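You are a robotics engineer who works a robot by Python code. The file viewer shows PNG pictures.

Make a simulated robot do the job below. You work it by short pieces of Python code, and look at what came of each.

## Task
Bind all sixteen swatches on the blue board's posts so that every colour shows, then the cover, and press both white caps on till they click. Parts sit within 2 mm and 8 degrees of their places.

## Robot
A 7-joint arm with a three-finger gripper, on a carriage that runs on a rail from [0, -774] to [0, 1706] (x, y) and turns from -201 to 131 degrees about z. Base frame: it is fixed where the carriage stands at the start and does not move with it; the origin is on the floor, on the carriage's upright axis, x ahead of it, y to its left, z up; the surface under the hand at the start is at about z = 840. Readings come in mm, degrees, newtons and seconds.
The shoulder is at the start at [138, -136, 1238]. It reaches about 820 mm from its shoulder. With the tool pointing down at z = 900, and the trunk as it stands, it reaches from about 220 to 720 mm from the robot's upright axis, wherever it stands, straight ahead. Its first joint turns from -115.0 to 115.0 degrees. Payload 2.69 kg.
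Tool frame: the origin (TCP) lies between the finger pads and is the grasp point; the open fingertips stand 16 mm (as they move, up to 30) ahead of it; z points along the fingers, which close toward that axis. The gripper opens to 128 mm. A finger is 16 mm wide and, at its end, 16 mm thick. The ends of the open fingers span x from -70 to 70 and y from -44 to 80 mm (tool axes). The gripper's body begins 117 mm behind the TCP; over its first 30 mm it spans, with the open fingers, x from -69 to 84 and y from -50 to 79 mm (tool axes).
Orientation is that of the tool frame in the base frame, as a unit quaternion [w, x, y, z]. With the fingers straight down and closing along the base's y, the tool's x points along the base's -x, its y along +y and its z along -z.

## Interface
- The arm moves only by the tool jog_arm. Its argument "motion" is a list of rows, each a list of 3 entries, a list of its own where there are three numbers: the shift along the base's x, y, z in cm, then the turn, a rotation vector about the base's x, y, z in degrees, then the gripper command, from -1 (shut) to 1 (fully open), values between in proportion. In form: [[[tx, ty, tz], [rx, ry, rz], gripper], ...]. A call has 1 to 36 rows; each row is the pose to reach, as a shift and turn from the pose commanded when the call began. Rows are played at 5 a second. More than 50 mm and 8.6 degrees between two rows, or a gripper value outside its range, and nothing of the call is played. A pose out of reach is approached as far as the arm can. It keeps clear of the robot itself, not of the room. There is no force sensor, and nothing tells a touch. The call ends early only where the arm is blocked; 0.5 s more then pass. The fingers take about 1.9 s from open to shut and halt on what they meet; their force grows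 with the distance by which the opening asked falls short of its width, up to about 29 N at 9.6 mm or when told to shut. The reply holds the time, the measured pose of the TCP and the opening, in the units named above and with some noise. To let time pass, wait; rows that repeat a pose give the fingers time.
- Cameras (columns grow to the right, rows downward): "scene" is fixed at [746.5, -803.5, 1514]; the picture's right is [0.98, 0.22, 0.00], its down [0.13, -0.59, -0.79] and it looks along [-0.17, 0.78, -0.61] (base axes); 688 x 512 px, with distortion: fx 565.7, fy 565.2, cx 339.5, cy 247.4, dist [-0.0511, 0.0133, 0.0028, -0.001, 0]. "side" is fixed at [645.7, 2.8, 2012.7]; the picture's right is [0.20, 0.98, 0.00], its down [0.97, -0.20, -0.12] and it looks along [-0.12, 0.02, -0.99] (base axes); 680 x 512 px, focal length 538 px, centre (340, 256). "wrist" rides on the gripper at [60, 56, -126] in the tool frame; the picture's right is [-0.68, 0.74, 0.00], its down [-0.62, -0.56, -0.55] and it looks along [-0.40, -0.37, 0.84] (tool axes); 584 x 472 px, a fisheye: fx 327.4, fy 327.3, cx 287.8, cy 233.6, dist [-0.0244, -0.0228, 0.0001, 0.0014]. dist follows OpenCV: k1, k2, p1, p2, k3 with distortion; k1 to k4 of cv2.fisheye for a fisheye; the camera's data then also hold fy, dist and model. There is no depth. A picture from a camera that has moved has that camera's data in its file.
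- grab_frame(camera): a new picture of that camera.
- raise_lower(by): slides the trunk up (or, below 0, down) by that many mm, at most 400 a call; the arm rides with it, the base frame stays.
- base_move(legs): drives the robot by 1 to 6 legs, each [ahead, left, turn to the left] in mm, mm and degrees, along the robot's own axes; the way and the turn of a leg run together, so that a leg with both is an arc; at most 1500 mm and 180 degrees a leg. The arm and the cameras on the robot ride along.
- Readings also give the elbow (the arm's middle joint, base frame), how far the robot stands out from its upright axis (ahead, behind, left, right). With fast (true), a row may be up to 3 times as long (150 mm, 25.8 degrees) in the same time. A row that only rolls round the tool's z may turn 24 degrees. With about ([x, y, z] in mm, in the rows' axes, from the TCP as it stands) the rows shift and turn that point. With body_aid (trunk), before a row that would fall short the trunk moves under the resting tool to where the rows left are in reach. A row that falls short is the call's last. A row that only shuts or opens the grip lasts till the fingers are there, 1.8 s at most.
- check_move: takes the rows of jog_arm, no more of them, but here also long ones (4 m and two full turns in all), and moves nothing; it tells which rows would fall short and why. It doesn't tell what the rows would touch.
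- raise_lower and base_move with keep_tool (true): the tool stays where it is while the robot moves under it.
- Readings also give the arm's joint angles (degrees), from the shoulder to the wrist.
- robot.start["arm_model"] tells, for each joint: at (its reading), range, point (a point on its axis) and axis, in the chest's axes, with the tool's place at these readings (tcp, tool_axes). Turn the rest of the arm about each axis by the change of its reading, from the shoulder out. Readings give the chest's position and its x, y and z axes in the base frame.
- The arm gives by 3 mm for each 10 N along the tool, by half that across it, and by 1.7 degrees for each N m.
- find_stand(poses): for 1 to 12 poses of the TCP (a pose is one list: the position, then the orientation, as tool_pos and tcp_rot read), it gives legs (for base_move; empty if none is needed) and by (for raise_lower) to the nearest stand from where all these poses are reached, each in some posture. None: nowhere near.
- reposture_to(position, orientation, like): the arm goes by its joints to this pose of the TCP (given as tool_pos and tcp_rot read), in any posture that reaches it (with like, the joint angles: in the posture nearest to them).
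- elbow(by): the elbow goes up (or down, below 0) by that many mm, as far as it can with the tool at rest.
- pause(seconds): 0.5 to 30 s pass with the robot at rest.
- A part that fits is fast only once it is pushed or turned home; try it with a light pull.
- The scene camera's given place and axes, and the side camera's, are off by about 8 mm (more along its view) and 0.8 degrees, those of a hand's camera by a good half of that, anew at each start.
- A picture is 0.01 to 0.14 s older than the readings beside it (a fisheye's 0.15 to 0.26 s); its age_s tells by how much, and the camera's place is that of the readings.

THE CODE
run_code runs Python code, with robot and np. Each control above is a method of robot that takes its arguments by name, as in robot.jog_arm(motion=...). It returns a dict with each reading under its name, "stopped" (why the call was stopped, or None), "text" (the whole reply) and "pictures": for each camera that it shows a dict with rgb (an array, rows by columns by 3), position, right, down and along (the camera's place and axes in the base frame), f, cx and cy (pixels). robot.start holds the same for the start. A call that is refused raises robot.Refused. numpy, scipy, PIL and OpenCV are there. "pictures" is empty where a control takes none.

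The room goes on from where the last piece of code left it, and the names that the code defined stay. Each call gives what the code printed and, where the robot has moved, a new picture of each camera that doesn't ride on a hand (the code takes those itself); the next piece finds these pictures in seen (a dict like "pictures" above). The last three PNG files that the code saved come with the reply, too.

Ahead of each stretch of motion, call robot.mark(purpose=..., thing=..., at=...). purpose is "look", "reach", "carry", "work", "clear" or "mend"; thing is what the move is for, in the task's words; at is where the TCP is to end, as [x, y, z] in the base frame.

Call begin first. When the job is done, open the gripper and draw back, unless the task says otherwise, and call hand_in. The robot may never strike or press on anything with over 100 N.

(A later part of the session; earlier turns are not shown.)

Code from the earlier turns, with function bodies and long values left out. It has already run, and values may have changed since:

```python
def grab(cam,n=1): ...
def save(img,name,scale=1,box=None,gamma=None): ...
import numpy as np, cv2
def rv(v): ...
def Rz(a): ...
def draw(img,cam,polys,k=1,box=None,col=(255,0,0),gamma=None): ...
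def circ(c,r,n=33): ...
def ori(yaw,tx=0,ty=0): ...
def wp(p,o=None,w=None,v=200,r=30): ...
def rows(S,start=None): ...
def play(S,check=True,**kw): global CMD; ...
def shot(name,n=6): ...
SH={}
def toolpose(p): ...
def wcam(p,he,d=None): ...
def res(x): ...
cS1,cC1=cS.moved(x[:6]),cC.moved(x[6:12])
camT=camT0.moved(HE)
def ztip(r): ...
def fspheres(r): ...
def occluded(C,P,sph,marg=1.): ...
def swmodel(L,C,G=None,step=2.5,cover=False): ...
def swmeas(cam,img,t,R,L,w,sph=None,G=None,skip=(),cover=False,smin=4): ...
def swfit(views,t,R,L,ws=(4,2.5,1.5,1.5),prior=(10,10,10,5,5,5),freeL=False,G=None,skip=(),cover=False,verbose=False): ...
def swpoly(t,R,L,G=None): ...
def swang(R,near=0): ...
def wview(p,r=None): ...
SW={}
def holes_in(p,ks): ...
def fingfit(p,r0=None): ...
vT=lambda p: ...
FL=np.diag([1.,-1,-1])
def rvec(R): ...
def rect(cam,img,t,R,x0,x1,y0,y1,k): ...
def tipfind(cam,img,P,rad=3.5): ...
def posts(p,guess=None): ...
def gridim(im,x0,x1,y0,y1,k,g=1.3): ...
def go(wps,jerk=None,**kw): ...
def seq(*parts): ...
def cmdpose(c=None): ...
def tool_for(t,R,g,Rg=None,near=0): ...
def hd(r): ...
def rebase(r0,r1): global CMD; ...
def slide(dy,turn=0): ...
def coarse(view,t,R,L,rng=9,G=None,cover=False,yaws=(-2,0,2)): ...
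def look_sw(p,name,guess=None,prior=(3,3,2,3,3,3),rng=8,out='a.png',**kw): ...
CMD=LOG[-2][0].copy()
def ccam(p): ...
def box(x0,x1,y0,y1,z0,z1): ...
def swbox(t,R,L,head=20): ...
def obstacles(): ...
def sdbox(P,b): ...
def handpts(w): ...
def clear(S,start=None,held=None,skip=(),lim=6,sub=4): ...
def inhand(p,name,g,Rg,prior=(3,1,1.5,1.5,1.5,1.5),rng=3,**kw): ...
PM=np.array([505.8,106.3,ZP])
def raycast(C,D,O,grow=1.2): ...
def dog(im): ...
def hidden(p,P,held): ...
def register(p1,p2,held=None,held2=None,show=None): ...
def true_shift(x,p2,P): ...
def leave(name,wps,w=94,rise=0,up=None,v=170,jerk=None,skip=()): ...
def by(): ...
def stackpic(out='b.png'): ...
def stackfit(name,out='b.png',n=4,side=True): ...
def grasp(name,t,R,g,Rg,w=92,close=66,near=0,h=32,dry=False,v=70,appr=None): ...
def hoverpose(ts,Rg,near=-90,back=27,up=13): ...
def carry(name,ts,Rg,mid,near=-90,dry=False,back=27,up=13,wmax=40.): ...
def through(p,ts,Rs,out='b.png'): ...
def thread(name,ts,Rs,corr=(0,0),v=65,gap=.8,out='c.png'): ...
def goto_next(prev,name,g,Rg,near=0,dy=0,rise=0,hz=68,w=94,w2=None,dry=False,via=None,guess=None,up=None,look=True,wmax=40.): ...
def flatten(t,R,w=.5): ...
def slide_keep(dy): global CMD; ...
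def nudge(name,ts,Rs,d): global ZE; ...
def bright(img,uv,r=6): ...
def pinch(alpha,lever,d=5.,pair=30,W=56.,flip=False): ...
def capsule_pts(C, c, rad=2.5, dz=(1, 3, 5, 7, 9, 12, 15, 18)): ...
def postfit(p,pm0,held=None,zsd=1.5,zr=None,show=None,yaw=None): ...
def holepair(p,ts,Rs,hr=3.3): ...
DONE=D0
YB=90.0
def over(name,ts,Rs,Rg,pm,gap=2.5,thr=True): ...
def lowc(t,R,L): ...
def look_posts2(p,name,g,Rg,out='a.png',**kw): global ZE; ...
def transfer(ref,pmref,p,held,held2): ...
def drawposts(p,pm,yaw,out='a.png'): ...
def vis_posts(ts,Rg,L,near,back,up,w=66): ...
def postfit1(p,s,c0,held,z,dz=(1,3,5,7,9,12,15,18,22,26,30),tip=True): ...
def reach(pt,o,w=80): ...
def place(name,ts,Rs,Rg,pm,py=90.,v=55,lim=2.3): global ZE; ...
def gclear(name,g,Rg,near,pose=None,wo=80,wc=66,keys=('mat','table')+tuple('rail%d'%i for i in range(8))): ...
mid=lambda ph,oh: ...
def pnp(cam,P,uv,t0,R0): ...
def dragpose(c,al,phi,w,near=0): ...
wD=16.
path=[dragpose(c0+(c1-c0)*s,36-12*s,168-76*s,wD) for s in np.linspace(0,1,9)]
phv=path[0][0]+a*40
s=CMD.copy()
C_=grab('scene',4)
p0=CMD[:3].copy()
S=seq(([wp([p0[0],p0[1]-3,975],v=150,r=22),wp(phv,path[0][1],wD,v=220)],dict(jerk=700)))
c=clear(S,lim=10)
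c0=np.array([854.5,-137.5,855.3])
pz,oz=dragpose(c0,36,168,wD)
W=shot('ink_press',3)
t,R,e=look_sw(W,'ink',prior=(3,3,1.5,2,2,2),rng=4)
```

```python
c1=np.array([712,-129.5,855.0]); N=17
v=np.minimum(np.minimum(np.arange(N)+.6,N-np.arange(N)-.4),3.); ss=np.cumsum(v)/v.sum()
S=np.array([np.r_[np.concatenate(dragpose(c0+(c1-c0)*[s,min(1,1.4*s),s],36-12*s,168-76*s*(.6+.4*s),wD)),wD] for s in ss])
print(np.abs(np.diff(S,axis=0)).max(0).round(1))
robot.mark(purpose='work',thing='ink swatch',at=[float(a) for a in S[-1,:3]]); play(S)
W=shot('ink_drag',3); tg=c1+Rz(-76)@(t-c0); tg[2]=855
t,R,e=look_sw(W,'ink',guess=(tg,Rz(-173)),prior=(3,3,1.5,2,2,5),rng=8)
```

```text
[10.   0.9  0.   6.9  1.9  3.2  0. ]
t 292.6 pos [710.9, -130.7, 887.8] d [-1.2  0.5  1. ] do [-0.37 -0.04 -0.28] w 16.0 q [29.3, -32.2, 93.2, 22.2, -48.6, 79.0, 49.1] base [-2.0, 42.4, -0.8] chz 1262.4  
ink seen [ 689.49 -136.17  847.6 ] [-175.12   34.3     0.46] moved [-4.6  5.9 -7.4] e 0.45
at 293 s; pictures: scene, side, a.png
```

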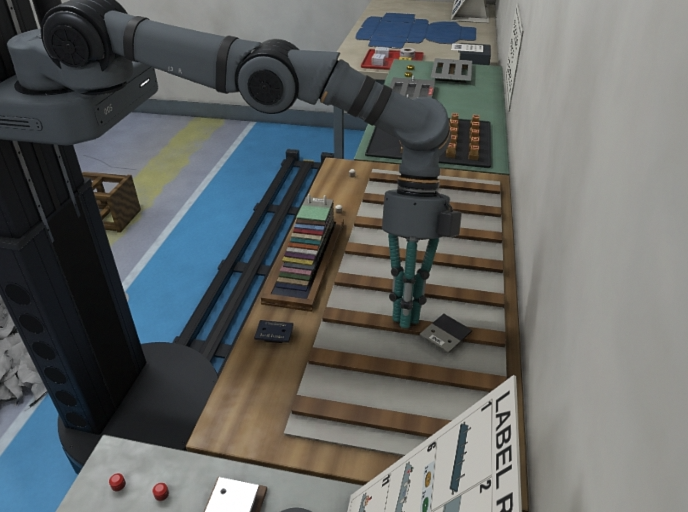

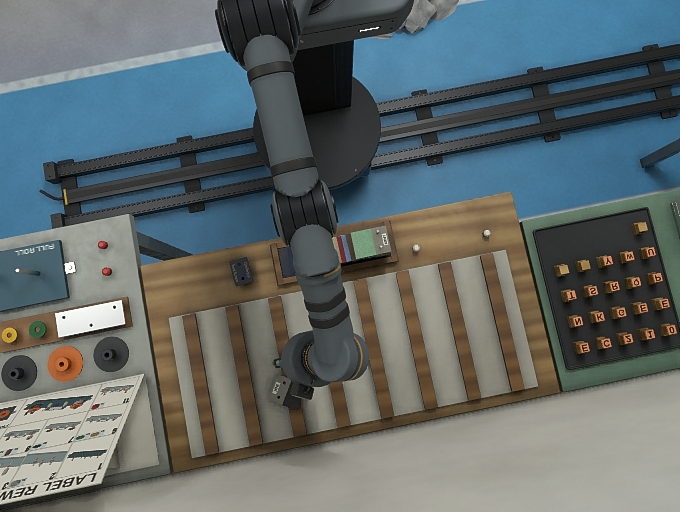

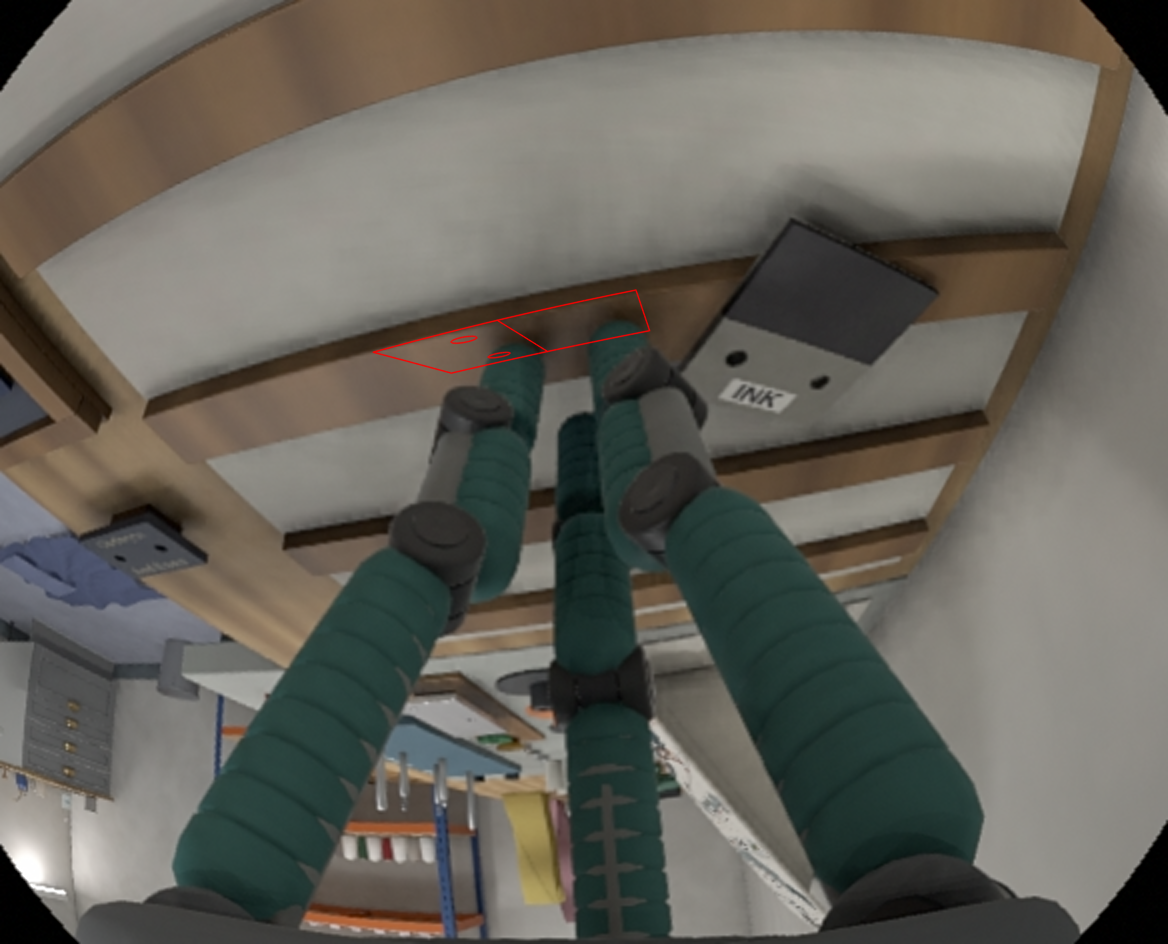

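```python
C_=grab('scene',4); S_=grab('side',4); W=SH['ink_drag']; cw=ccam(W)
save(C_['avg'],'b.png',12,(405,300,485,365))
hA=cw.onz(np.array([736,358])/2,855); hB=cw.onz(np.array([820,382])/2,852); print(hA,hB)
uv=np.array([[736,358],[820,382],[791,219],[937,292],[722,317],[872,365.]])/2-.25
P=np.array([[0,-16,0],[0,16,0],[-45,-28,0],[-45,28,0],[-12.5,-28,0],[-12.5,28,0.]])
a_,A_,er=pnp(cw,P,uv,(hA+hB)/2,Rz(-125)); print(a_.round(1),swang(A_,-125),er,lowc(a_,A_,65))
o=swfit([(cC1,C_['avg'],None)],a_,A_,65,ws=(3,2,1.5,1.2),prior=(3,3,2,3,3,3)); print('scene',o[0].round(1),swang(o[1],-125),o[3],lowc(o[0],o[1],65))
t,R,e=look_sw(W,'ink',guess=(a_,A_),prior=(3,3,2,3,3,3),rng=1); print(lowc(t,R,65))
```

```text
[ 758.77046542 -151.08813464  855.        ] [ 788.35647082 -172.47833803  852.        ]
[ 771.2 -155.5  858.5] [-121.66   -1.6     0.55] 0.597071832207348 [[784.5, -187.3, 855.2], [736.8, -157.9, 854.9], [818.6, -132.0, 853.4], [770.9, -102.6, 853.0]]
scene [ 771.2 -158.9  859.4] [-122.81   -0.02   -0.65] 0.14847672207007706 [[784.0, -190.9, 855.6], [736.9, -160.5, 855.0], [819.2, -136.3, 856.0], [772.1, -105.9, 855.4]]
ink seen [ 772.91 -160.94  853.93] [-121.01   -0.3    -1.7 ] moved [ 1.8 -5.5 -4.5] e 0.41
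[[786.7, -192.5, 850.5], [738.7, -163.7, 848.9], [820.2, -136.8, 851.2], [772.2, -108.0, 849.6]]
at 293 s; pictures: b.png, a.png
```

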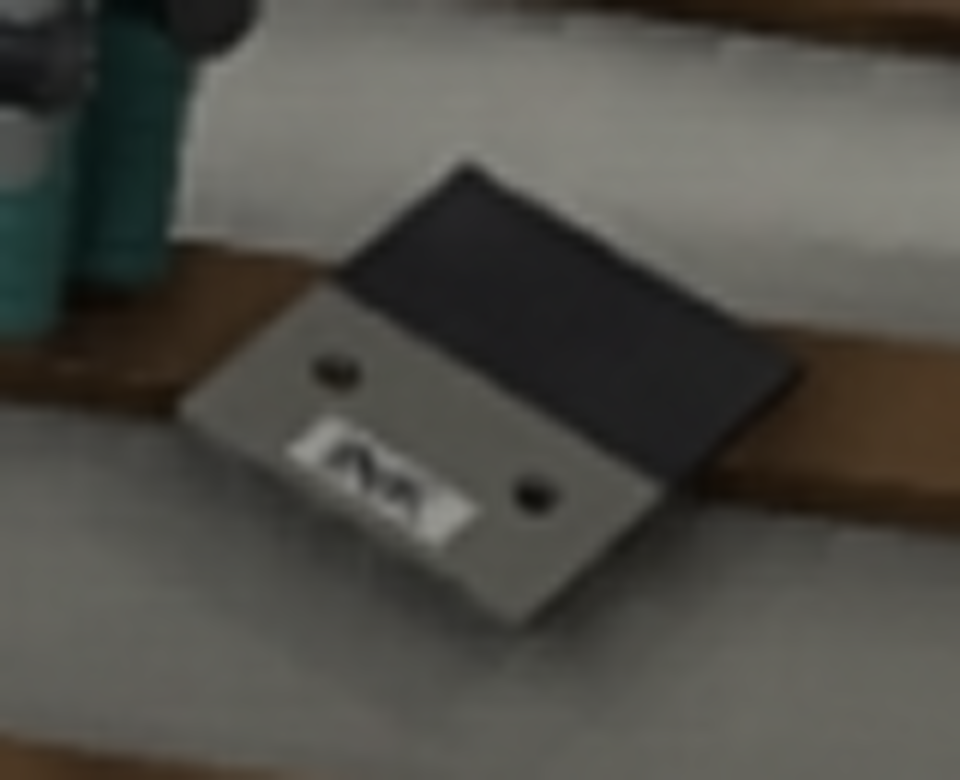

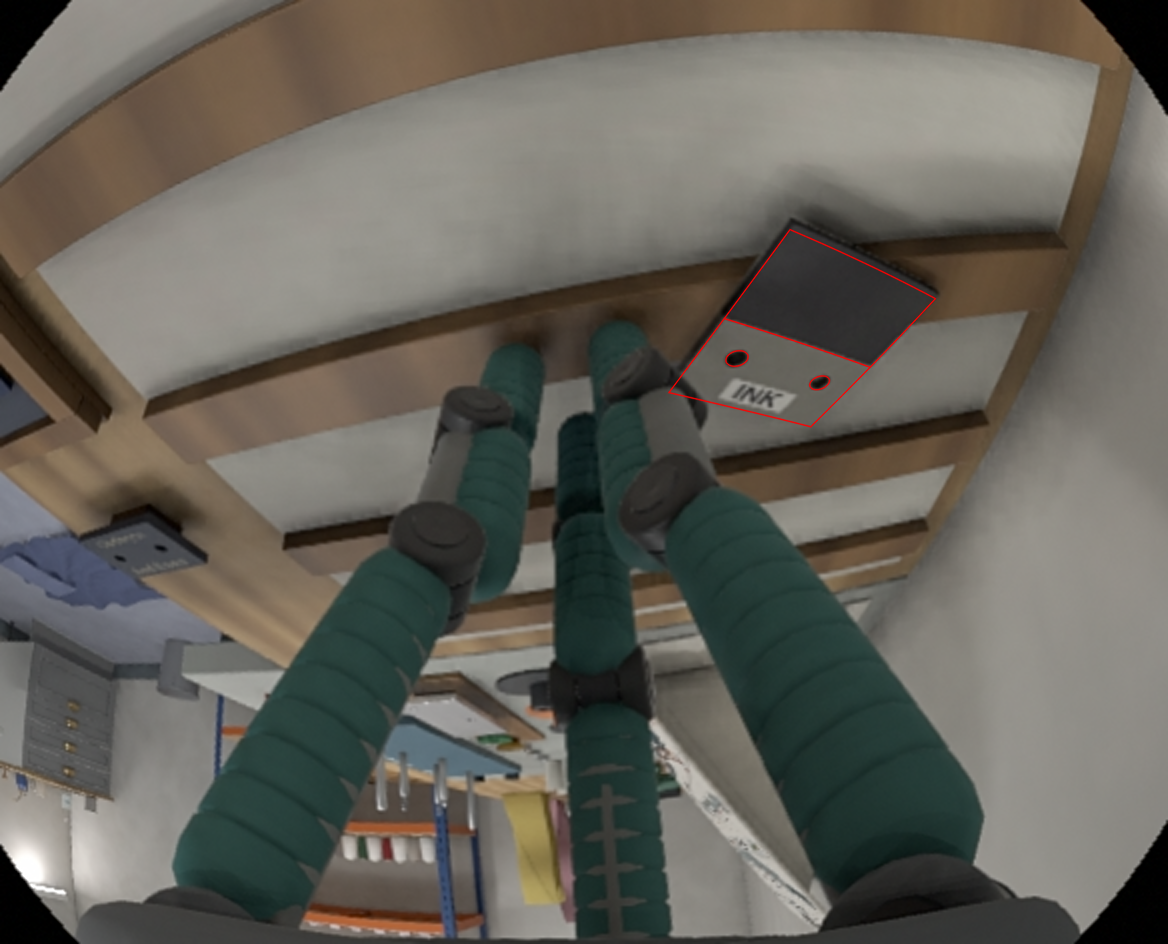

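```python
def pinchL(al,s,L,head=20.,d=5.,pair=30):
    r=(L/2+8)/np.cos(np.radians(30))-.4; Rv=Rz(pair)@rv([0,al,0])@FL; Rg=Rv@Rz(90); P=Rz(pair)@[r/2,0,ztip(r)-d]
    return P+Rg@[L/2-head,s,2],Rg,2*(r-8)
SW['ink']=(np.array([771.8,-158,857.3]),Rz(-122))
for pair,n1,n2 in ((30,0,-150),(150,118,-30)):
    g,Rg,wc=pinchL(22,11,65,pair=pair); pt,oo=tool_for(*SW['ink'],g,Rg,n1); ph,oh=hoverpose(g,Rg,n2,28,14)
    print(pair,wc,pt.round(0),oo.round(0),ph.round(0),oh.round(0),gclear('ink',g,Rg,n1,wo=wc+14,wc=wc))
    tc,Rc=cmdpose(np.r_[ph,oh,wc]); print(' camera rel. posts',(tc+Rc@camT.pos-PM).round(0))
    for back in (22,26,30,34): print(' ',back,[vis_posts(g,Rg,65,n2,back,up,wc) for up in (12,16)])
    print(' holes hidden',occluded(camT.pos,np.array([g+Rg@[0,16,0],g+Rg@[0,-16,0]]),fspheres(wc/2+8),3.5))
    S=np.array([np.r_[CMD[:2],CMD[2]+40,CMD[3:]],np.r_[pt+[0,0,40],oo,90],np.r_[pt,oo,90],np.r_[pt+[-10,0,60],oo,90],np.r_[(pt+ph)/2+[0,0,40],(oo+oh)/2,90],np.r_[ph,oh,90],np.r_[ph+[0,28,-22],oh,90]])
    print(robot.check_move(motion=rows(S))['text'])
```

```text
30 76.73074360871937 [ 780. -148.  885.] [ -2. -12. -19.] [504.  66. 968.] [-150.    0.   22.] {'mat': (4.8, 'f1'), 'rail2': (5.1, 'f1')}
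 camera rel. posts [115. -57. 134.]
  22 [['SSSS', 'SSSS'], ['SSS.', 'SSSS']]
  26 [['FFSS', 'SSSF'], ['FSS.', 'SSFF']]
  30 [['FFSS', 'FFFF'], ['FSS.', 'FFFF']]
  34 [['FF..', 'FFFF'], ['F...', 'FFFF']]
 holes hidden [False False]
every row is in reach
150 76.73074360871937 [ 780. -148.  885.] [118. -12. -19.] [504.  66. 968.] [-30.   0.  22.] {'mat': (4.8, 'f1'), 'rail2': (5.2, 'f3')}
 camera rel. posts [ 26.  32. 170.]
  22 [['FFFF', '....'], ['FFFF', '....']]
  26 [['FFFF', '....'], ['FFFF', '....']]
  30 [['FFFF', '....'], ['FFFF', '....']]
  34 [['FFFF', '....'], ['FFFF', '....']]
 holes hidden [False False]
every row is in reach
at 293 s; pictures: scene, side
```

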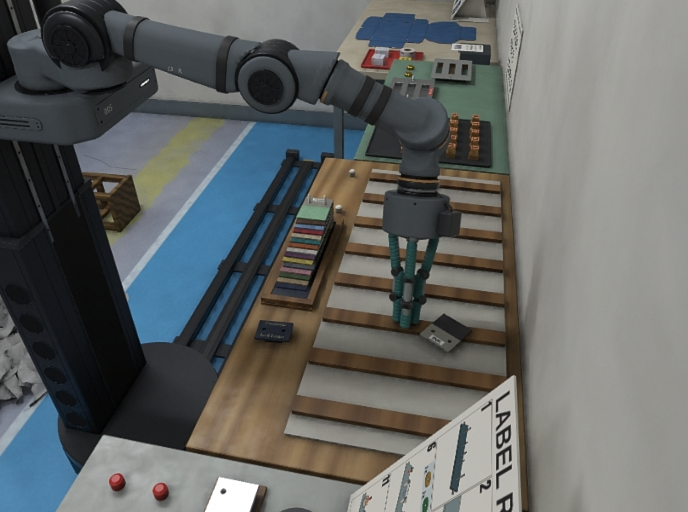

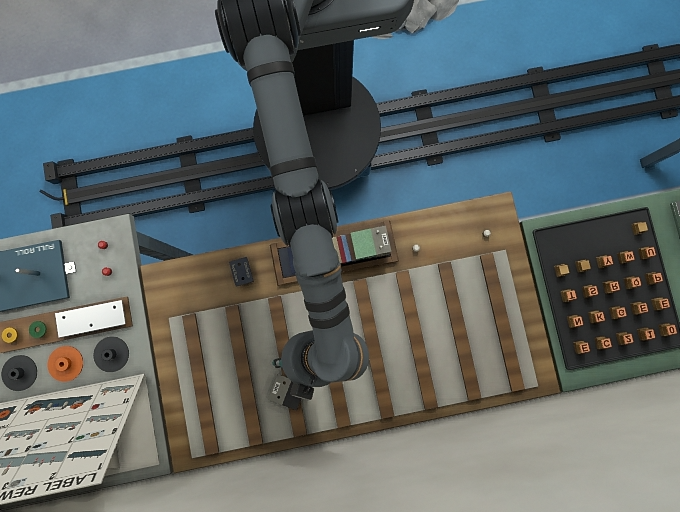

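```python
gK,RgK,wK=pinchL(22,11,65); wo=91.
pt,oo=tool_for(*SW['ink'],gK,RgK,0); a=-ori(*oo)[:,2]; phv=pt+a*36; p0=CMD[:3].copy()
S=seq(([wp(p0+[0,2,22],v=100,r=14),wp(phv,oo,wo,v=150)],dict(jerk=700)))
c=clear(S[1:],S[0],lim=12); print(len(S),robot.check_move(motion=rows(np.vstack([S,np.r_[pt,oo,wo]])))['text'])
if all(v[0]>3 for v in c.values()):
    robot.mark(purpose='reach',thing='ink swatch',at=[float(a) for a in pt]); play(S)
    W=shot('ink_h2',4); t,R,e=look_sw(W,'ink',prior=(3,3,1.5,1,1,3),rng=6)
```

```text
clearance: {}
11 every row is in reach
t 295.3 pos [767.6, -141.2, 919.1] d [-1.   0.   0.4] do [-0.45  0.07 -0.02] w 90.8 q [47.4, -46.9, 85.8, 30.0, -29.5, 53.6, -4.1] base [-2.0, 42.3, -0.8] chz 1263.3  
ink seen [ 770.76 -155.64  857.07] [-122.07    0.96    0.25] moved [-1.   2.4 -0.2] e 0.33
at 295 s; pictures: scene, side, a.png
```

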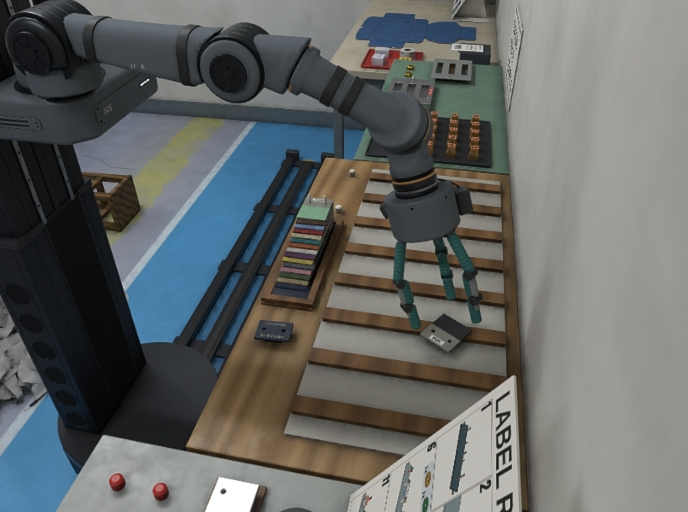

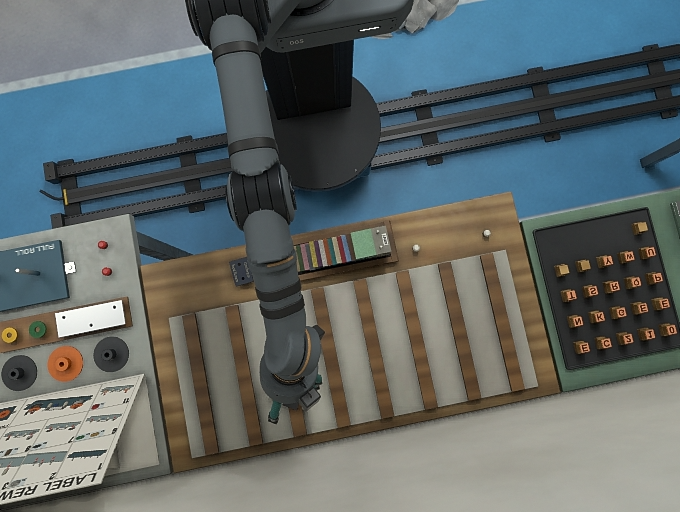

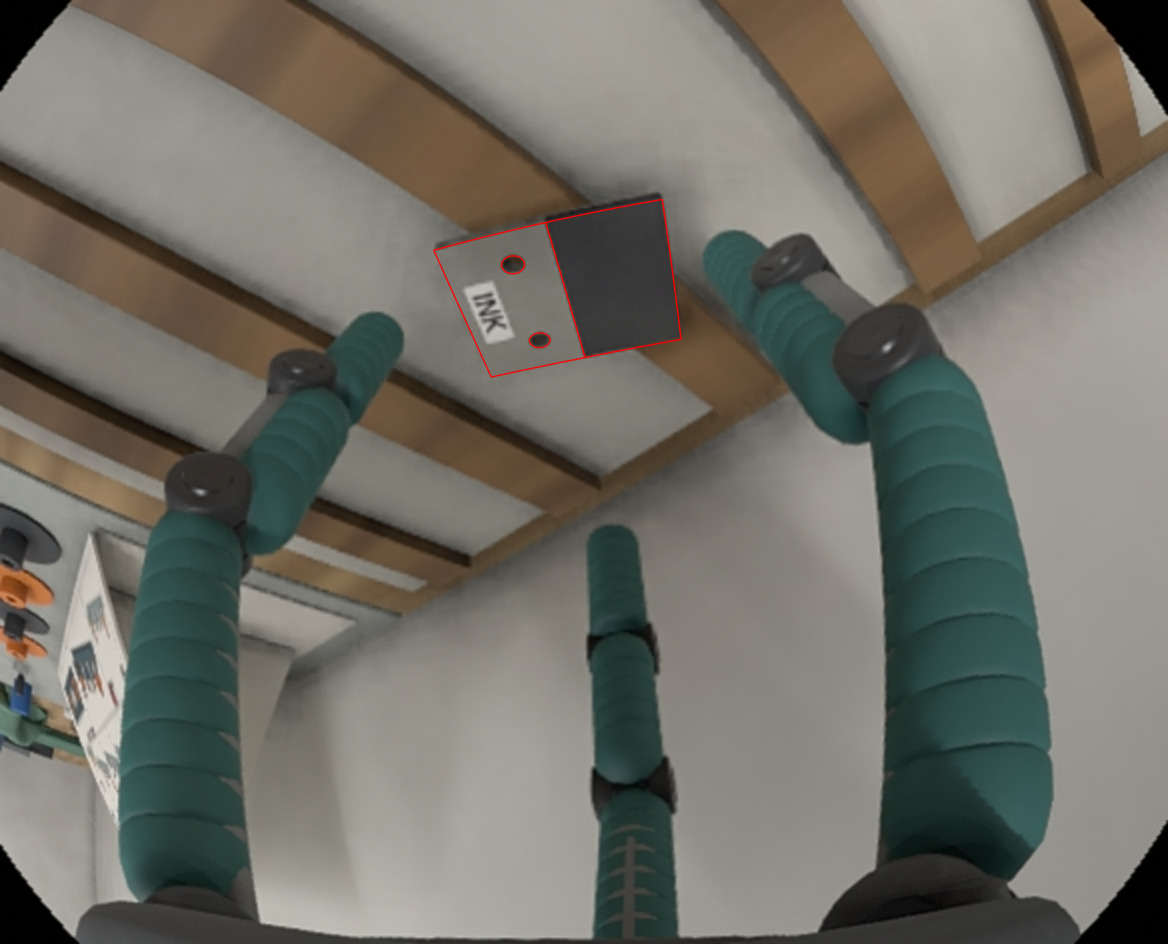

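```python
RK=Rz(-122.1); tK=np.array([770.9,-155.9,857.2])+RK@[-1,0,0]
ts,Rs=grasp('ink',tK,RK,gK,RgK,w=wo,close=62,near=0,h=16,v=50); print(gK)
def vis2(ts,Rg,L,near,d,w):
    ph,oh=tool_for(PM+d,Rz(YB),ts,Rg,near); t,R=cmdpose(np.r_[ph,oh,w]); out=[]
    for s in(1,-1):
        P=np.array([PM+[16*s,0,-z] for z in(-1.5,3,8,14)]); Pt=(P-t)@R; m=occluded(camT.pos,Pt,fspheres(w/2+8),3.5)
        dd=Pt-camT.pos; Ln=np.linalg.norm(dd,axis=1); m2=raycast(camT.pos,dd/Ln[:,None],{'h':swbox(ts,Rg,L)},3.)[0]<Ln
        out.append(''.join('F' if a else 'S' if b else '.' for a,b in zip(m,m2)))
    return out
for d in ([-4,0,20],[-8,0,18],[-8,0,22],[-14,0,18],[-34,0,20],[-38,0,18]): print(d,vis2(ts,RgK,65,-150,np.array(d),77))
```

```text
clearance: {'ink': (5.9, 'f1', 3), 'mat': (5.3, 'f1', 3)}
grasp at [ 779.6 -145.5  885.3] [ -2.1 -11.7 -18.6]
t 297.0 pos [778.1, -145.8, 885.9] d [-1.5 -0.3  0.6] do [-0.35  0.11 -0.02] w 76.8 q [38.5, -35.3, 91.3, 26.0, -28.1, 51.3, -6.0] base [-2.0, 42.3, -0.8] chz 1263.3  
in hand [15.4  -5.88 26.29] rot vs plan [-0.18 -0.35 -0.05] e 0.21
[16.84534477 -4.70809239 25.32638567]
[-4, 0, 20] ['S...', 'SSSS']
[-8, 0, 18] ['....', 'SSSS']
[-8, 0, 22] ['....', 'SSSS']
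[-14, 0, 18] ['....', 'SSSS']
[-34, 0, 20] ['....', 'S...']
[-38, 0, 18] ['....', 'S...']
at 297 s; pictures: scene, side, c.png
```

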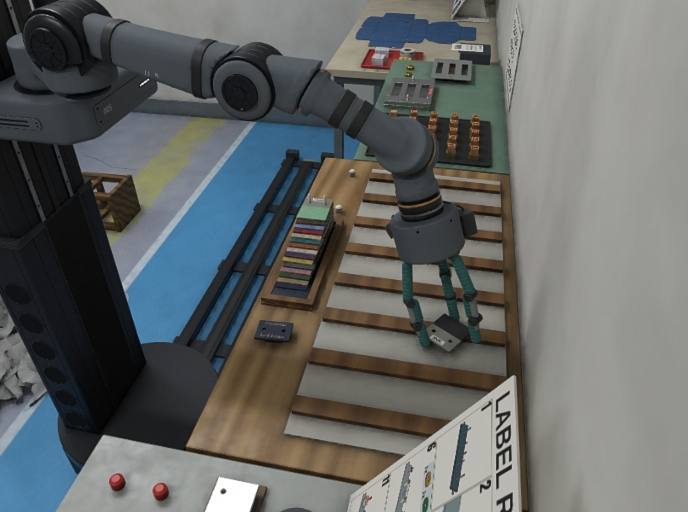

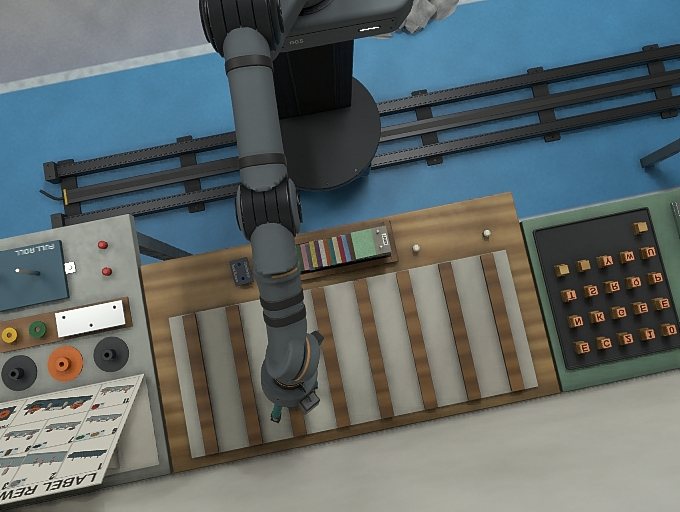

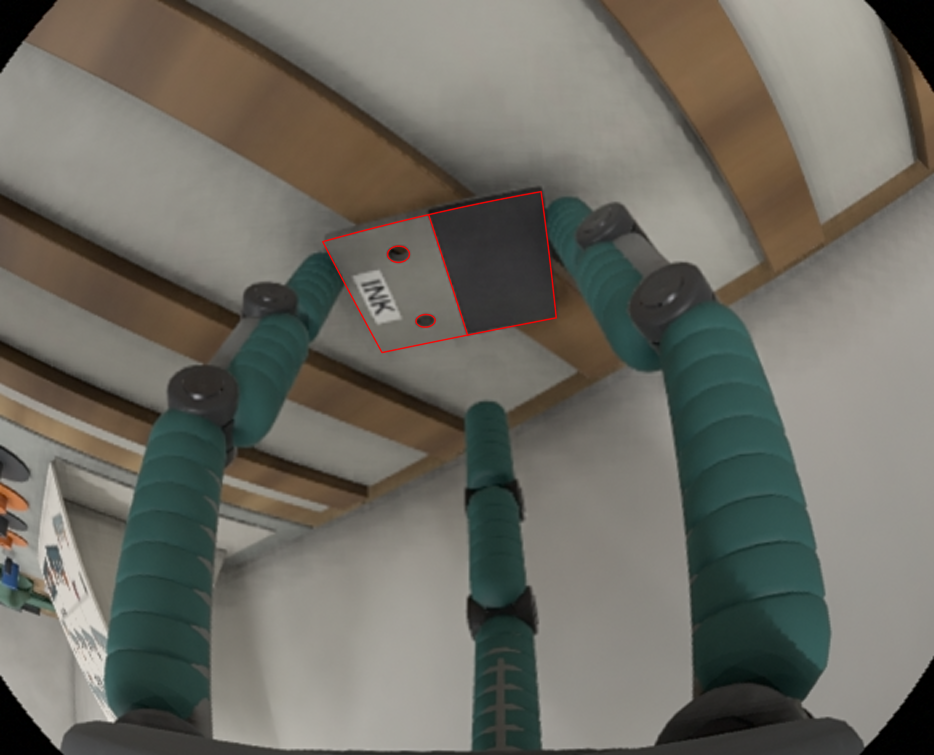

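```python
tc,Rc=cmdpose(); h0=tc+Rc@ts; h1=PM+[-8,0,20]; ws=[]
for s,z,v in ((.02,h0[2]+45,120),(.27,925,220),(.52,945,220),(.77,956,220),(.94,952,200)):
    h=h0+(h1-h0)*s; h[2]=z; yaw=-122.1-147.9*(s if s>.1 else 0)/.97; p,o=tool_for(h,Rz(yaw),ts,RgK,yaw+120); ws.append(wp(p,o,v=v,r=40))
ph,oh=tool_for(h1,Rz(YB),ts,RgK,-150); S=seq((ws+[wp(ph,oh,v=200)],dict(jerk=400)))
c=clear(S[1:],S[0],held=(ts,RgK,65),skip=('ink',),lim=10); tx=robot.check_move(motion=rows(np.vstack([S,np.r_[ph+[8,0,-28],oh,62]])))['text']; print(len(S),tx); print(S[::3].round(0))
if 'every row' in tx and all(v[0]>4 or v[2]<=1 for v in c.values()):
    robot.mark(purpose='carry',thing='ink swatch',at=[float(a) for a in ph+[8,0,-28]]); play(S); SW.pop('ink')
    W=shot('ink_p',6); save(W['avg'],'c.png',2,gamma=.8)
```

```text
clearance: {}
25 every row is in reach
[[ 779. -145.  893.   -2.  -12.  -19.   62.]
 [ 750. -118.  939.  -18.  -15.  -14.   62.]
 [ 716.  -87.  951.  -40.  -20.   -7.   62.]
 [ 678.  -54.  963.  -62.  -21.    1.   62.]
 [ 638.  -21.  973.  -83.  -20.    8.   62.]
 [ 596.   13.  980. -105.  -15.   15.   62.]
 [ 553.   47.  983. -127.   -8.   20.   62.]
 [ 509.   83.  978. -147.   -1.   22.   62.]
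 [ 498.   94.  974. -150.    0.   22.   62.]]
t 302.3 pos [497.7, 93.9, 973.8] d [-0.3  0.4 -0.7] do [-0.37 -0.16  0.25] w 76.8 q [67.1, -90.0, 82.0, 25.3, -29.7, 114.4, 133.6] base [-2.0, 42.4, -0.8] chz 1263.3
at 302 s; pictures: scene, side, c.png
```

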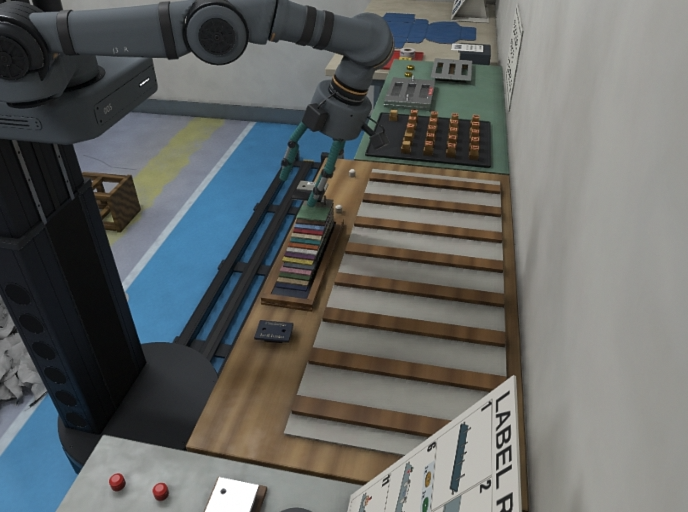

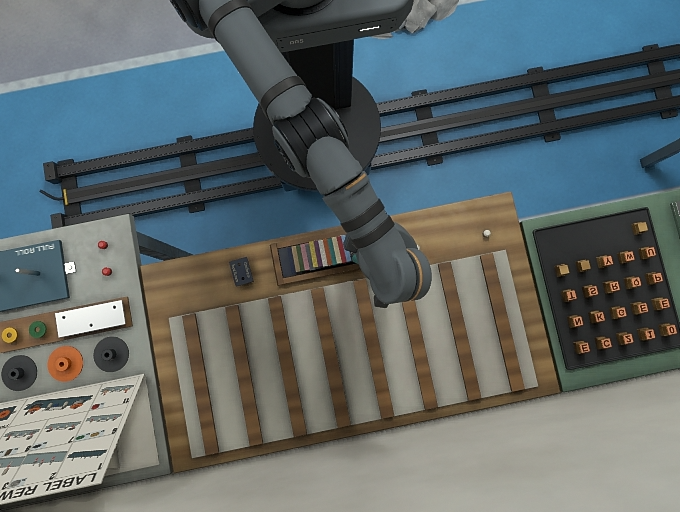

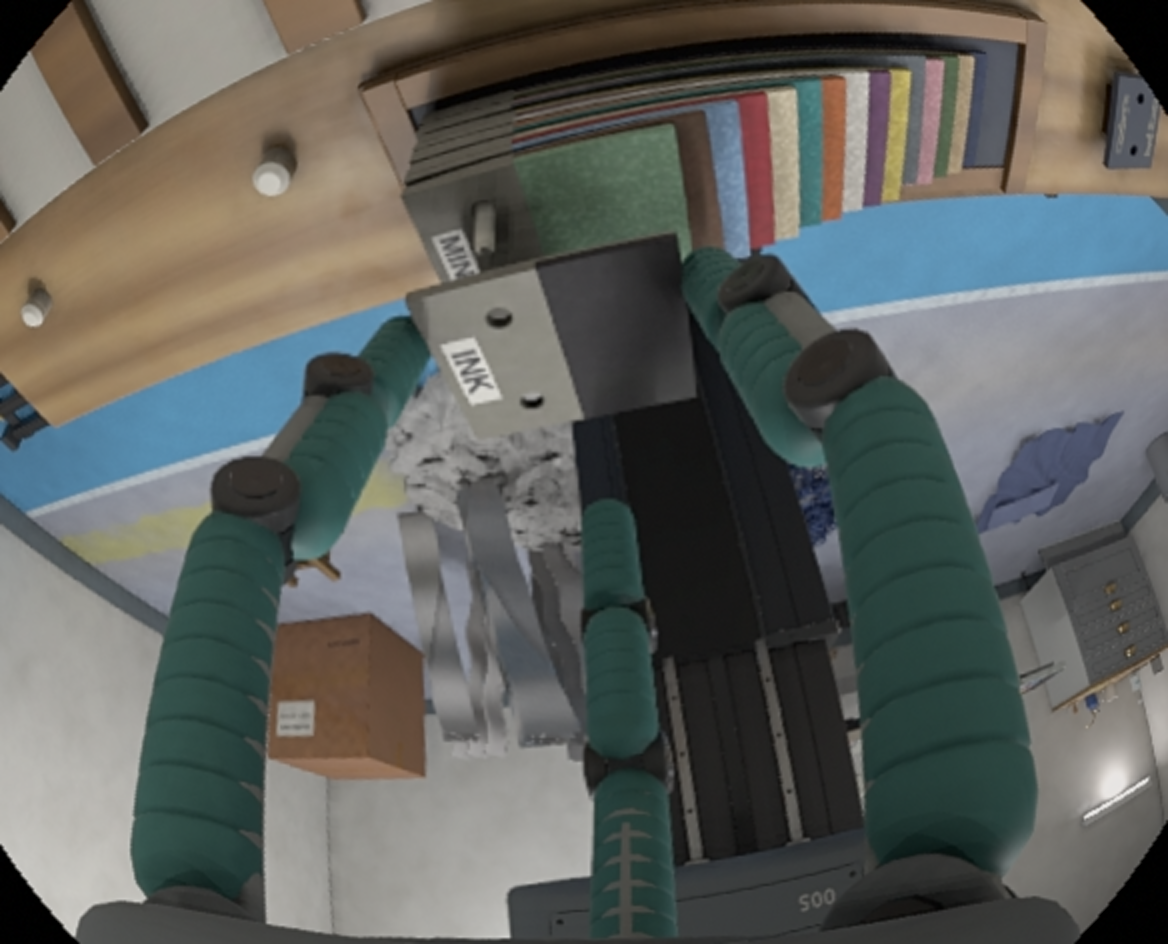

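```python
W=SH['ink_p']; c=ccam(W); tc,Rc=cmdpose()
ts,Rs=inhand(W,'ink',ts,RgK); th,hh=holepair(W,ts,Rs); print('by holes',th.round(2),hh,'world',(tc+Rc@ts).round(2),swang(Rc@Rs,90))
for z in (926.5,928,929.5):
    print(z,postfit1(W,1,np.array([521.8,106.3]),None,z,dz=(1,3,5,7,9,12,15)).round(2))
# mint under the held swatch: mask by spheres standing in for the held swatch
X,Y=np.meshgrid(np.linspace(-45,20,14),np.linspace(-28,28,12)); Hs=ts+np.stack([X,Y,0*X-2],-1).reshape(-1,3)@Rs.T; sp=fspheres(46.4); sph=(np.vstack([sp[0],Hs]),np.r_[sp[1],np.full(len(Hs),4.5)])
o=swfit([(camT,W['avg'],sph)],Rc.T@(np.array([506.3,106.3,908.2])-tc),Rc.T@Rz(90.7),75,ws=(3,2,1.2,1.2),prior=(2,2,2,.3,.3,.5),skip=('h0','h1')); print('mint',(tc+Rc@o[0]).round(2),swang(Rc@o[1],90),o[3],o[4][:3].round(2))
b=postfit1(W,1,np.array([521.8,106.3]),None,928,dz=(1,3,5,7,9,12,15))
cc=np.r_[b,925.5]; P,N,T=capsule_pts(c.pos,cc,2.5,np.linspace(1,17,6)); pol=[cc+np.vstack([P[11:17][::-1],P[:11],P[17:]]),circ(np.r_[b,908.7],2.5)]
save(draw(W['avg'],c,pol+[tc+Q@Rc.T for Q in swpoly(o[0],o[1],75)+swpoly(ts,Rs,65)],7,(190,55,360,225),gamma=.7),'a.png')
C_=grab('scene',6); save(draw(C_['avg'],cC1,swpoly(tc+Rc@ts,Rc@Rs,65)+swpoly(np.array([506.3,106.3,908.2]),Rz(90.7),75),14,(280,165,350,230),gamma=.7),'b.png')
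```

```text
in hand [15.49 -5.65 25.48] rot vs plan [-1.36 -0.03  0.5 ] e 0.36
by holes [15.7  -5.28 24.88] [-0.43  3.22  3.23] world [498.28 106.14 946.88] [89.98 -1.29 -0.65]
926.5 [520.3  108.12]
928 [521.34 107.78]
929.5 [522.31 107.46]
mint [503.71 106.48 903.37] [90.71  0.11  0.15] 0.14576946457432052 [0.08 0.05 0.21]
at 302 s; pictures: a.png, b.png
```

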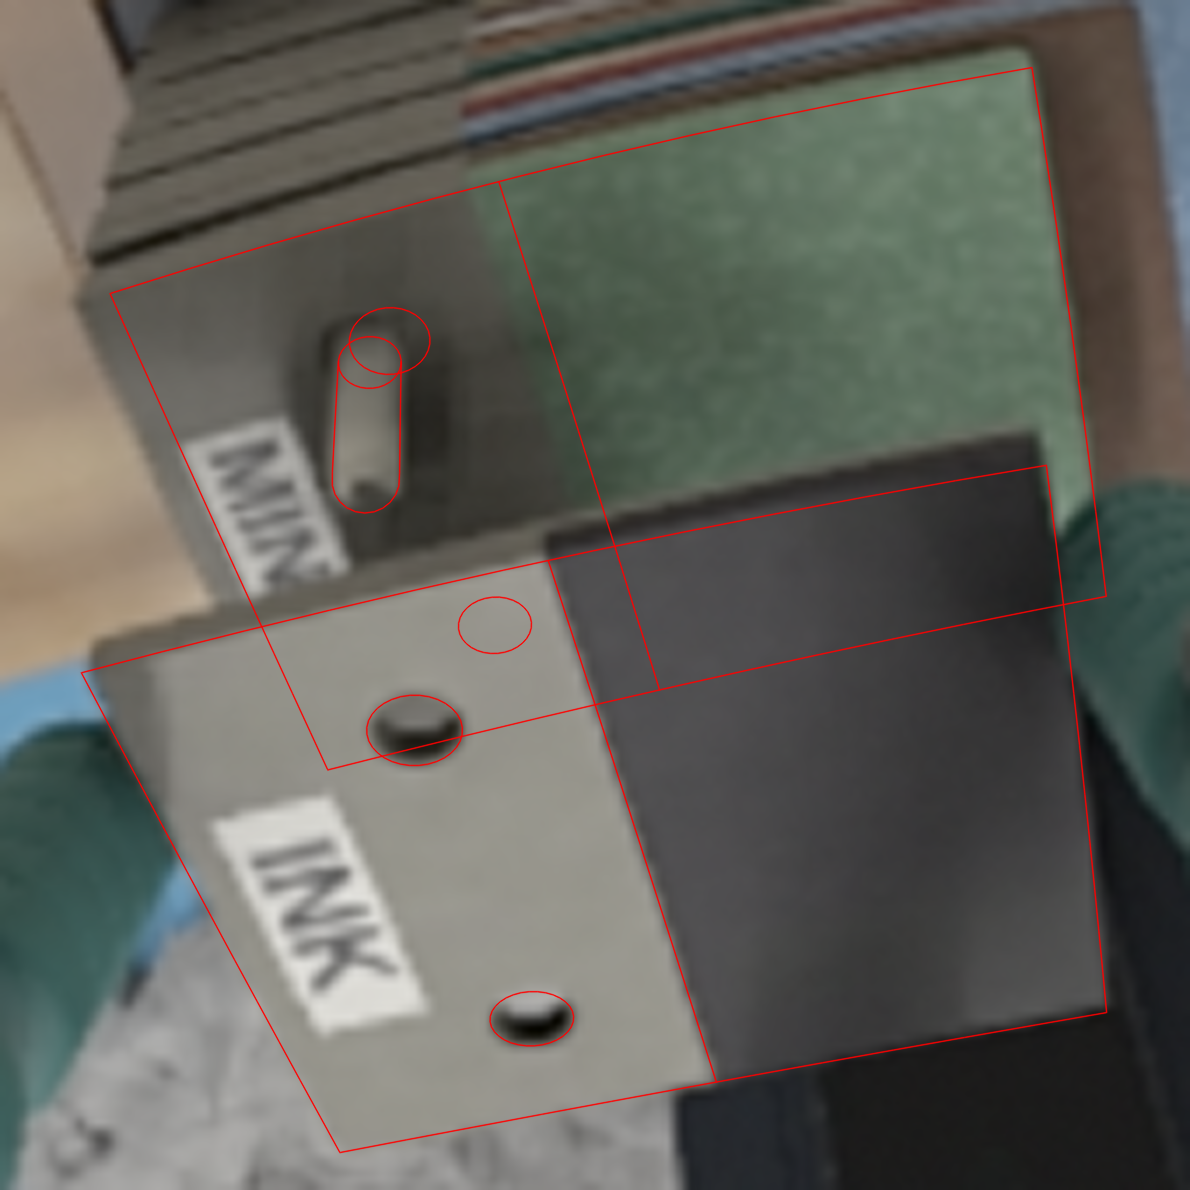

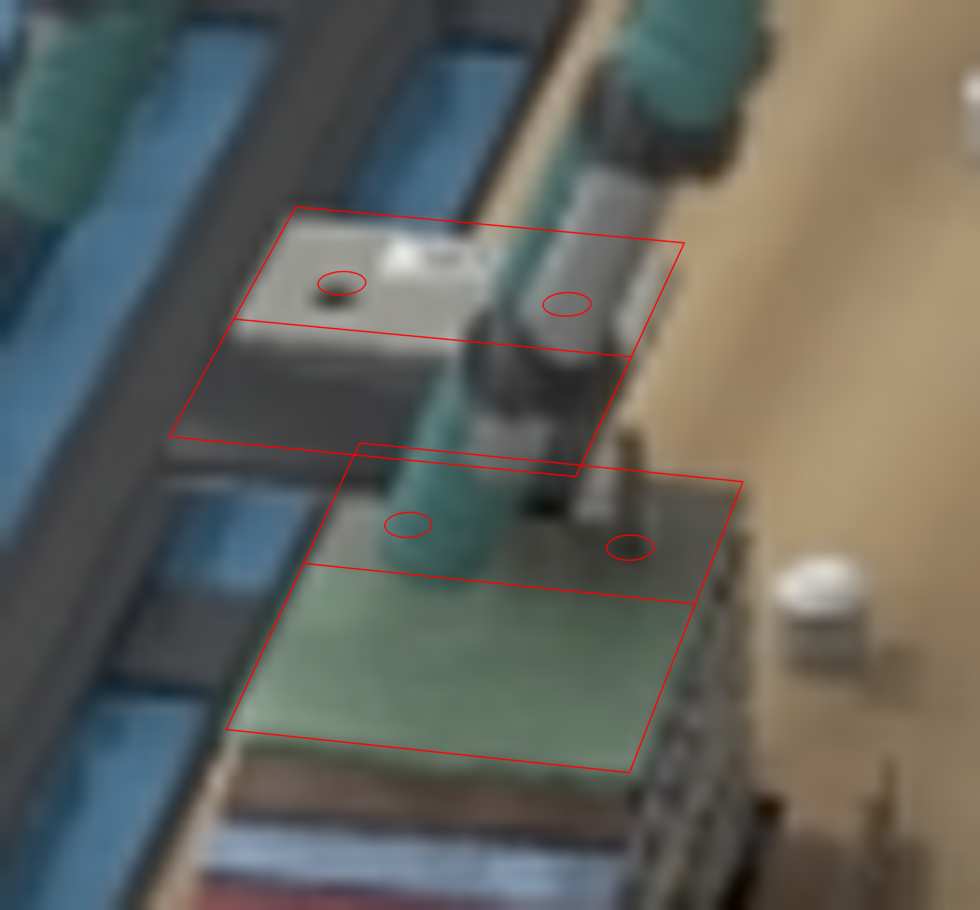

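```python
for z0 in (908,909.5,911):
    o=swfit([(camT,W['avg'],sph)],Rc.T@(np.array([506.3+(z0-909)*.6,107.9-(z0-909)*.15,z0])-tc),Rc.T@Rz(90.7),75,ws=(1.5,1.2,1.2),prior=(2,2,2,.3,.3,.7),skip=('h0','h1','l0','l1','l2','l3'),verbose=True); print('mint',(tc+Rc@o[0]).round(2),swang(Rc@o[1],90),round(o[3],2),o[4][:3].round(2))
sp=fspheres(46.4); spw=(tc+sp[0]@Rc.T,sp[1])
o2=swfit([(cC1,C_['avg'],spw)],tc+Rc@ts+[-.5,-1.5,-.7],Rc@Rs,65,ws=(1.2,1,1),prior=(2,.3,1.5,.3,.3,.3),skip=('l0','l1','l2','l3'),verbose=True); print('ink by scene',o2[0].round(2),o2[3])
```

```text
{'b': (5, -0.65), 'g0': (13, 0.03), 'head': (12, 0.06), 's0': (15, 0.0), 'tail': (11, -0.01)}
mint [507.2  107.6  910.21] [90.7 -0.2  0.1] 0.16 [0.08 0.05 0.19]
{'b': (5, -0.65), 'g0': (13, 0.03), 'head': (12, 0.06), 's0': (15, 0.0), 'tail': (11, -0.01)}
mint [507.21 107.6  910.21] [90.7 -0.2  0.1] 0.16 [0.08 0.05 0.19]
{'b': (5, -0.65), 'g0': (13, 0.04), 'head': (12, 0.07), 's0': (15, 0.0), 'tail': (11, -0.0)}
mint [507.21 107.6  910.23] [90.69 -0.2   0.11] 0.15 [0.08 0.05 0.19]
{'b': (19, 0.03), 'g0': (1, -0.63), 'g1': (14, -0.02), 'h1': (20, -0.13), 'head': (13, -0.16), 's0': (4, 0.14), 's1': (6, 0.19), 'tail': (11, 0.05)}
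ink by scene [497.7  104.63 945.38] 0.17212398243171892
at 302 s; pictures: none, as the robot has not moved
```

```python
pm=np.array([506.25,107.65,929.2]); ZE=pm[2]
pv,ov=tool_for(pm+[0,0,6.5],Rz(YB),ts,RgK,CMD[3]); print((pv-CMD[:3]).round(1),ov)
robot.mark(purpose='carry',thing='ink swatch',at=[float(a) for a in pv+[0,0,-17]])
go([wp(pv+[-1,0,3],ov,v=50,r=4),wp(pv,v=30)],jerk=250)
W=shot('ink_v',6); x,n=register(SH['ink_p'],W,(ts,Rs,65)); e=true_shift(x,W,PM); print('hand off by',e.round(2),'turn',x[3:].round(2),n)
tc,Rc=cmdpose(); c=ccam(W)
o=swfit([(camT,W['avg'],sph)],Rc.T@(np.array([507.2,107.6,910.2])-e-tc),Rc.T@Rz(90.7),75,ws=(1.5,1.2,1.2),prior=(2,2,2,.3,.3,.7),skip=('h0','h1','l0','l1','l2','l3')); print('mint shift ->hand off',(np.array([507.2,107.6,910.2])-tc-Rc@o[0]).round(2),o[3])
C_=grab('scene',6); spw=(tc+sp[0]@Rc.T,sp[1])
o2=swfit([(cC1,C_['avg'],spw)],tc+Rc@ts+[-.6,-1.5,-1.5]+e,Rc@Rs,65,ws=(1.2,1,1),prior=(2,.3,1.5,.3,.3,.3),skip=('l0','l1','l2','l3')); print('ink by scene',o2[0].round(2),o2[3])
cc=np.r_[pm[:2]+[16,0],926.7]-e; P,N,T=capsule_pts(c.pos,cc,2.5,np.linspace(1,17,6)); pol=[cc+np.vstack([P[11:17][::-1],P[:11],P[17:]]),circ(np.r_[cc[:2],910.2-e[2]],2.5)]
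save(draw(W['avg'],c,pol+[tc+Q@Rc.T for Q in swpoly(ts,Rs,65)],7,(190,75,360,225),gamma=.7),'a.png')
```

```text
[  8.    1.5 -11.2] [-150.    0.   22.]
t 303.5 pos [505.1, 95.4, 963.7] d [-0.9  0.4  0.4] do [-0.26  0.02 -0.05] w 76.8 q [64.6, -87.3, 83.5, 24.3, -29.2, 113.2, 133.9] base [-2.0, 42.3, -0.8] chz 1263.3  
hand off by [1.17 1.63 2.42] turn [-0.59 -0.23  0.44] 30129
mint shift ->hand off [0.34 1.13 1.12] 0.13749984120075603
ink by scene [505.79 107.73 933.75] 0.2152625933059279
at 304 s; pictures: scene, side, a.png
```

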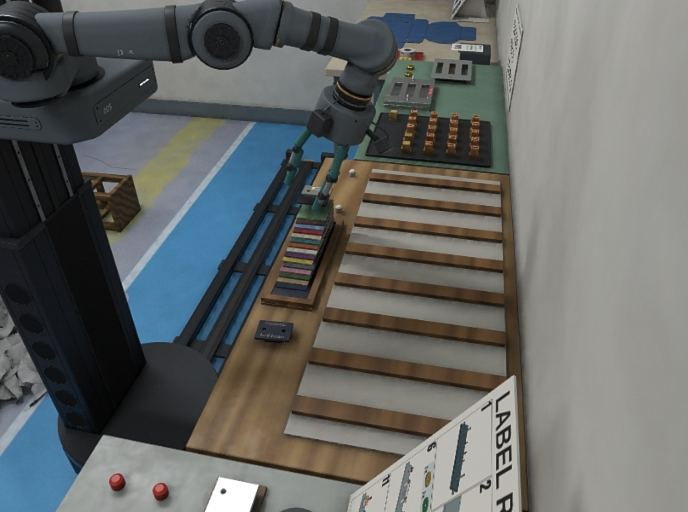

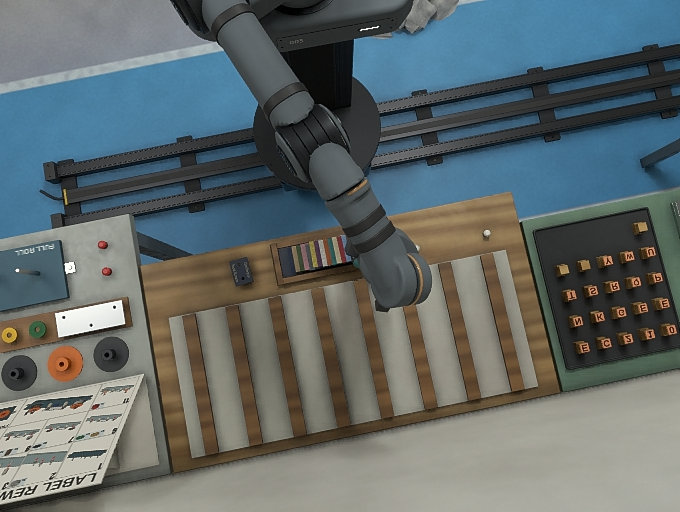

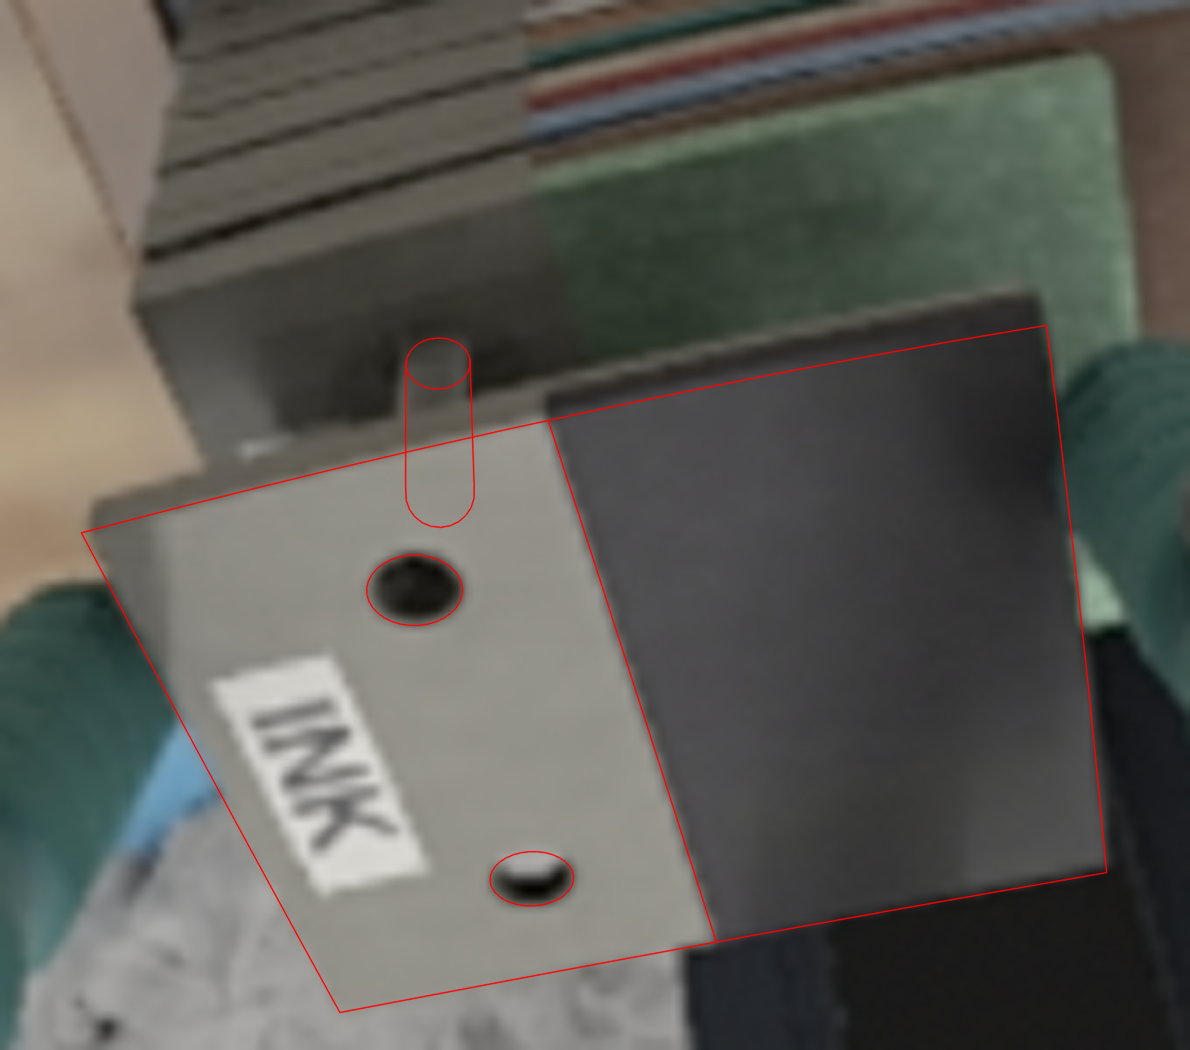

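```python
ZE=929.2-1.0
sl=thread('ink',ts,Rs,(-.2,-1.1),v=45)
```

```text
t 304.9 pos [506.3, 94.5, 947.5] d [0.5 0.6 0.4] do [-0.14 -0.12 -0.08] w 76.8 q [64.0, -86.5, 85.6, 23.5, -28.3, 111.4, 134.5] base [-2.0, 42.3, -0.8] chz 1263.3  
in hand [15.42 -5.68 25.71] rot vs plan [ 0.73 -0.19 -0.78] e 0.31
slip [-0.1 -0.   0.2]
at 305 s; pictures: scene, side, c.png
```

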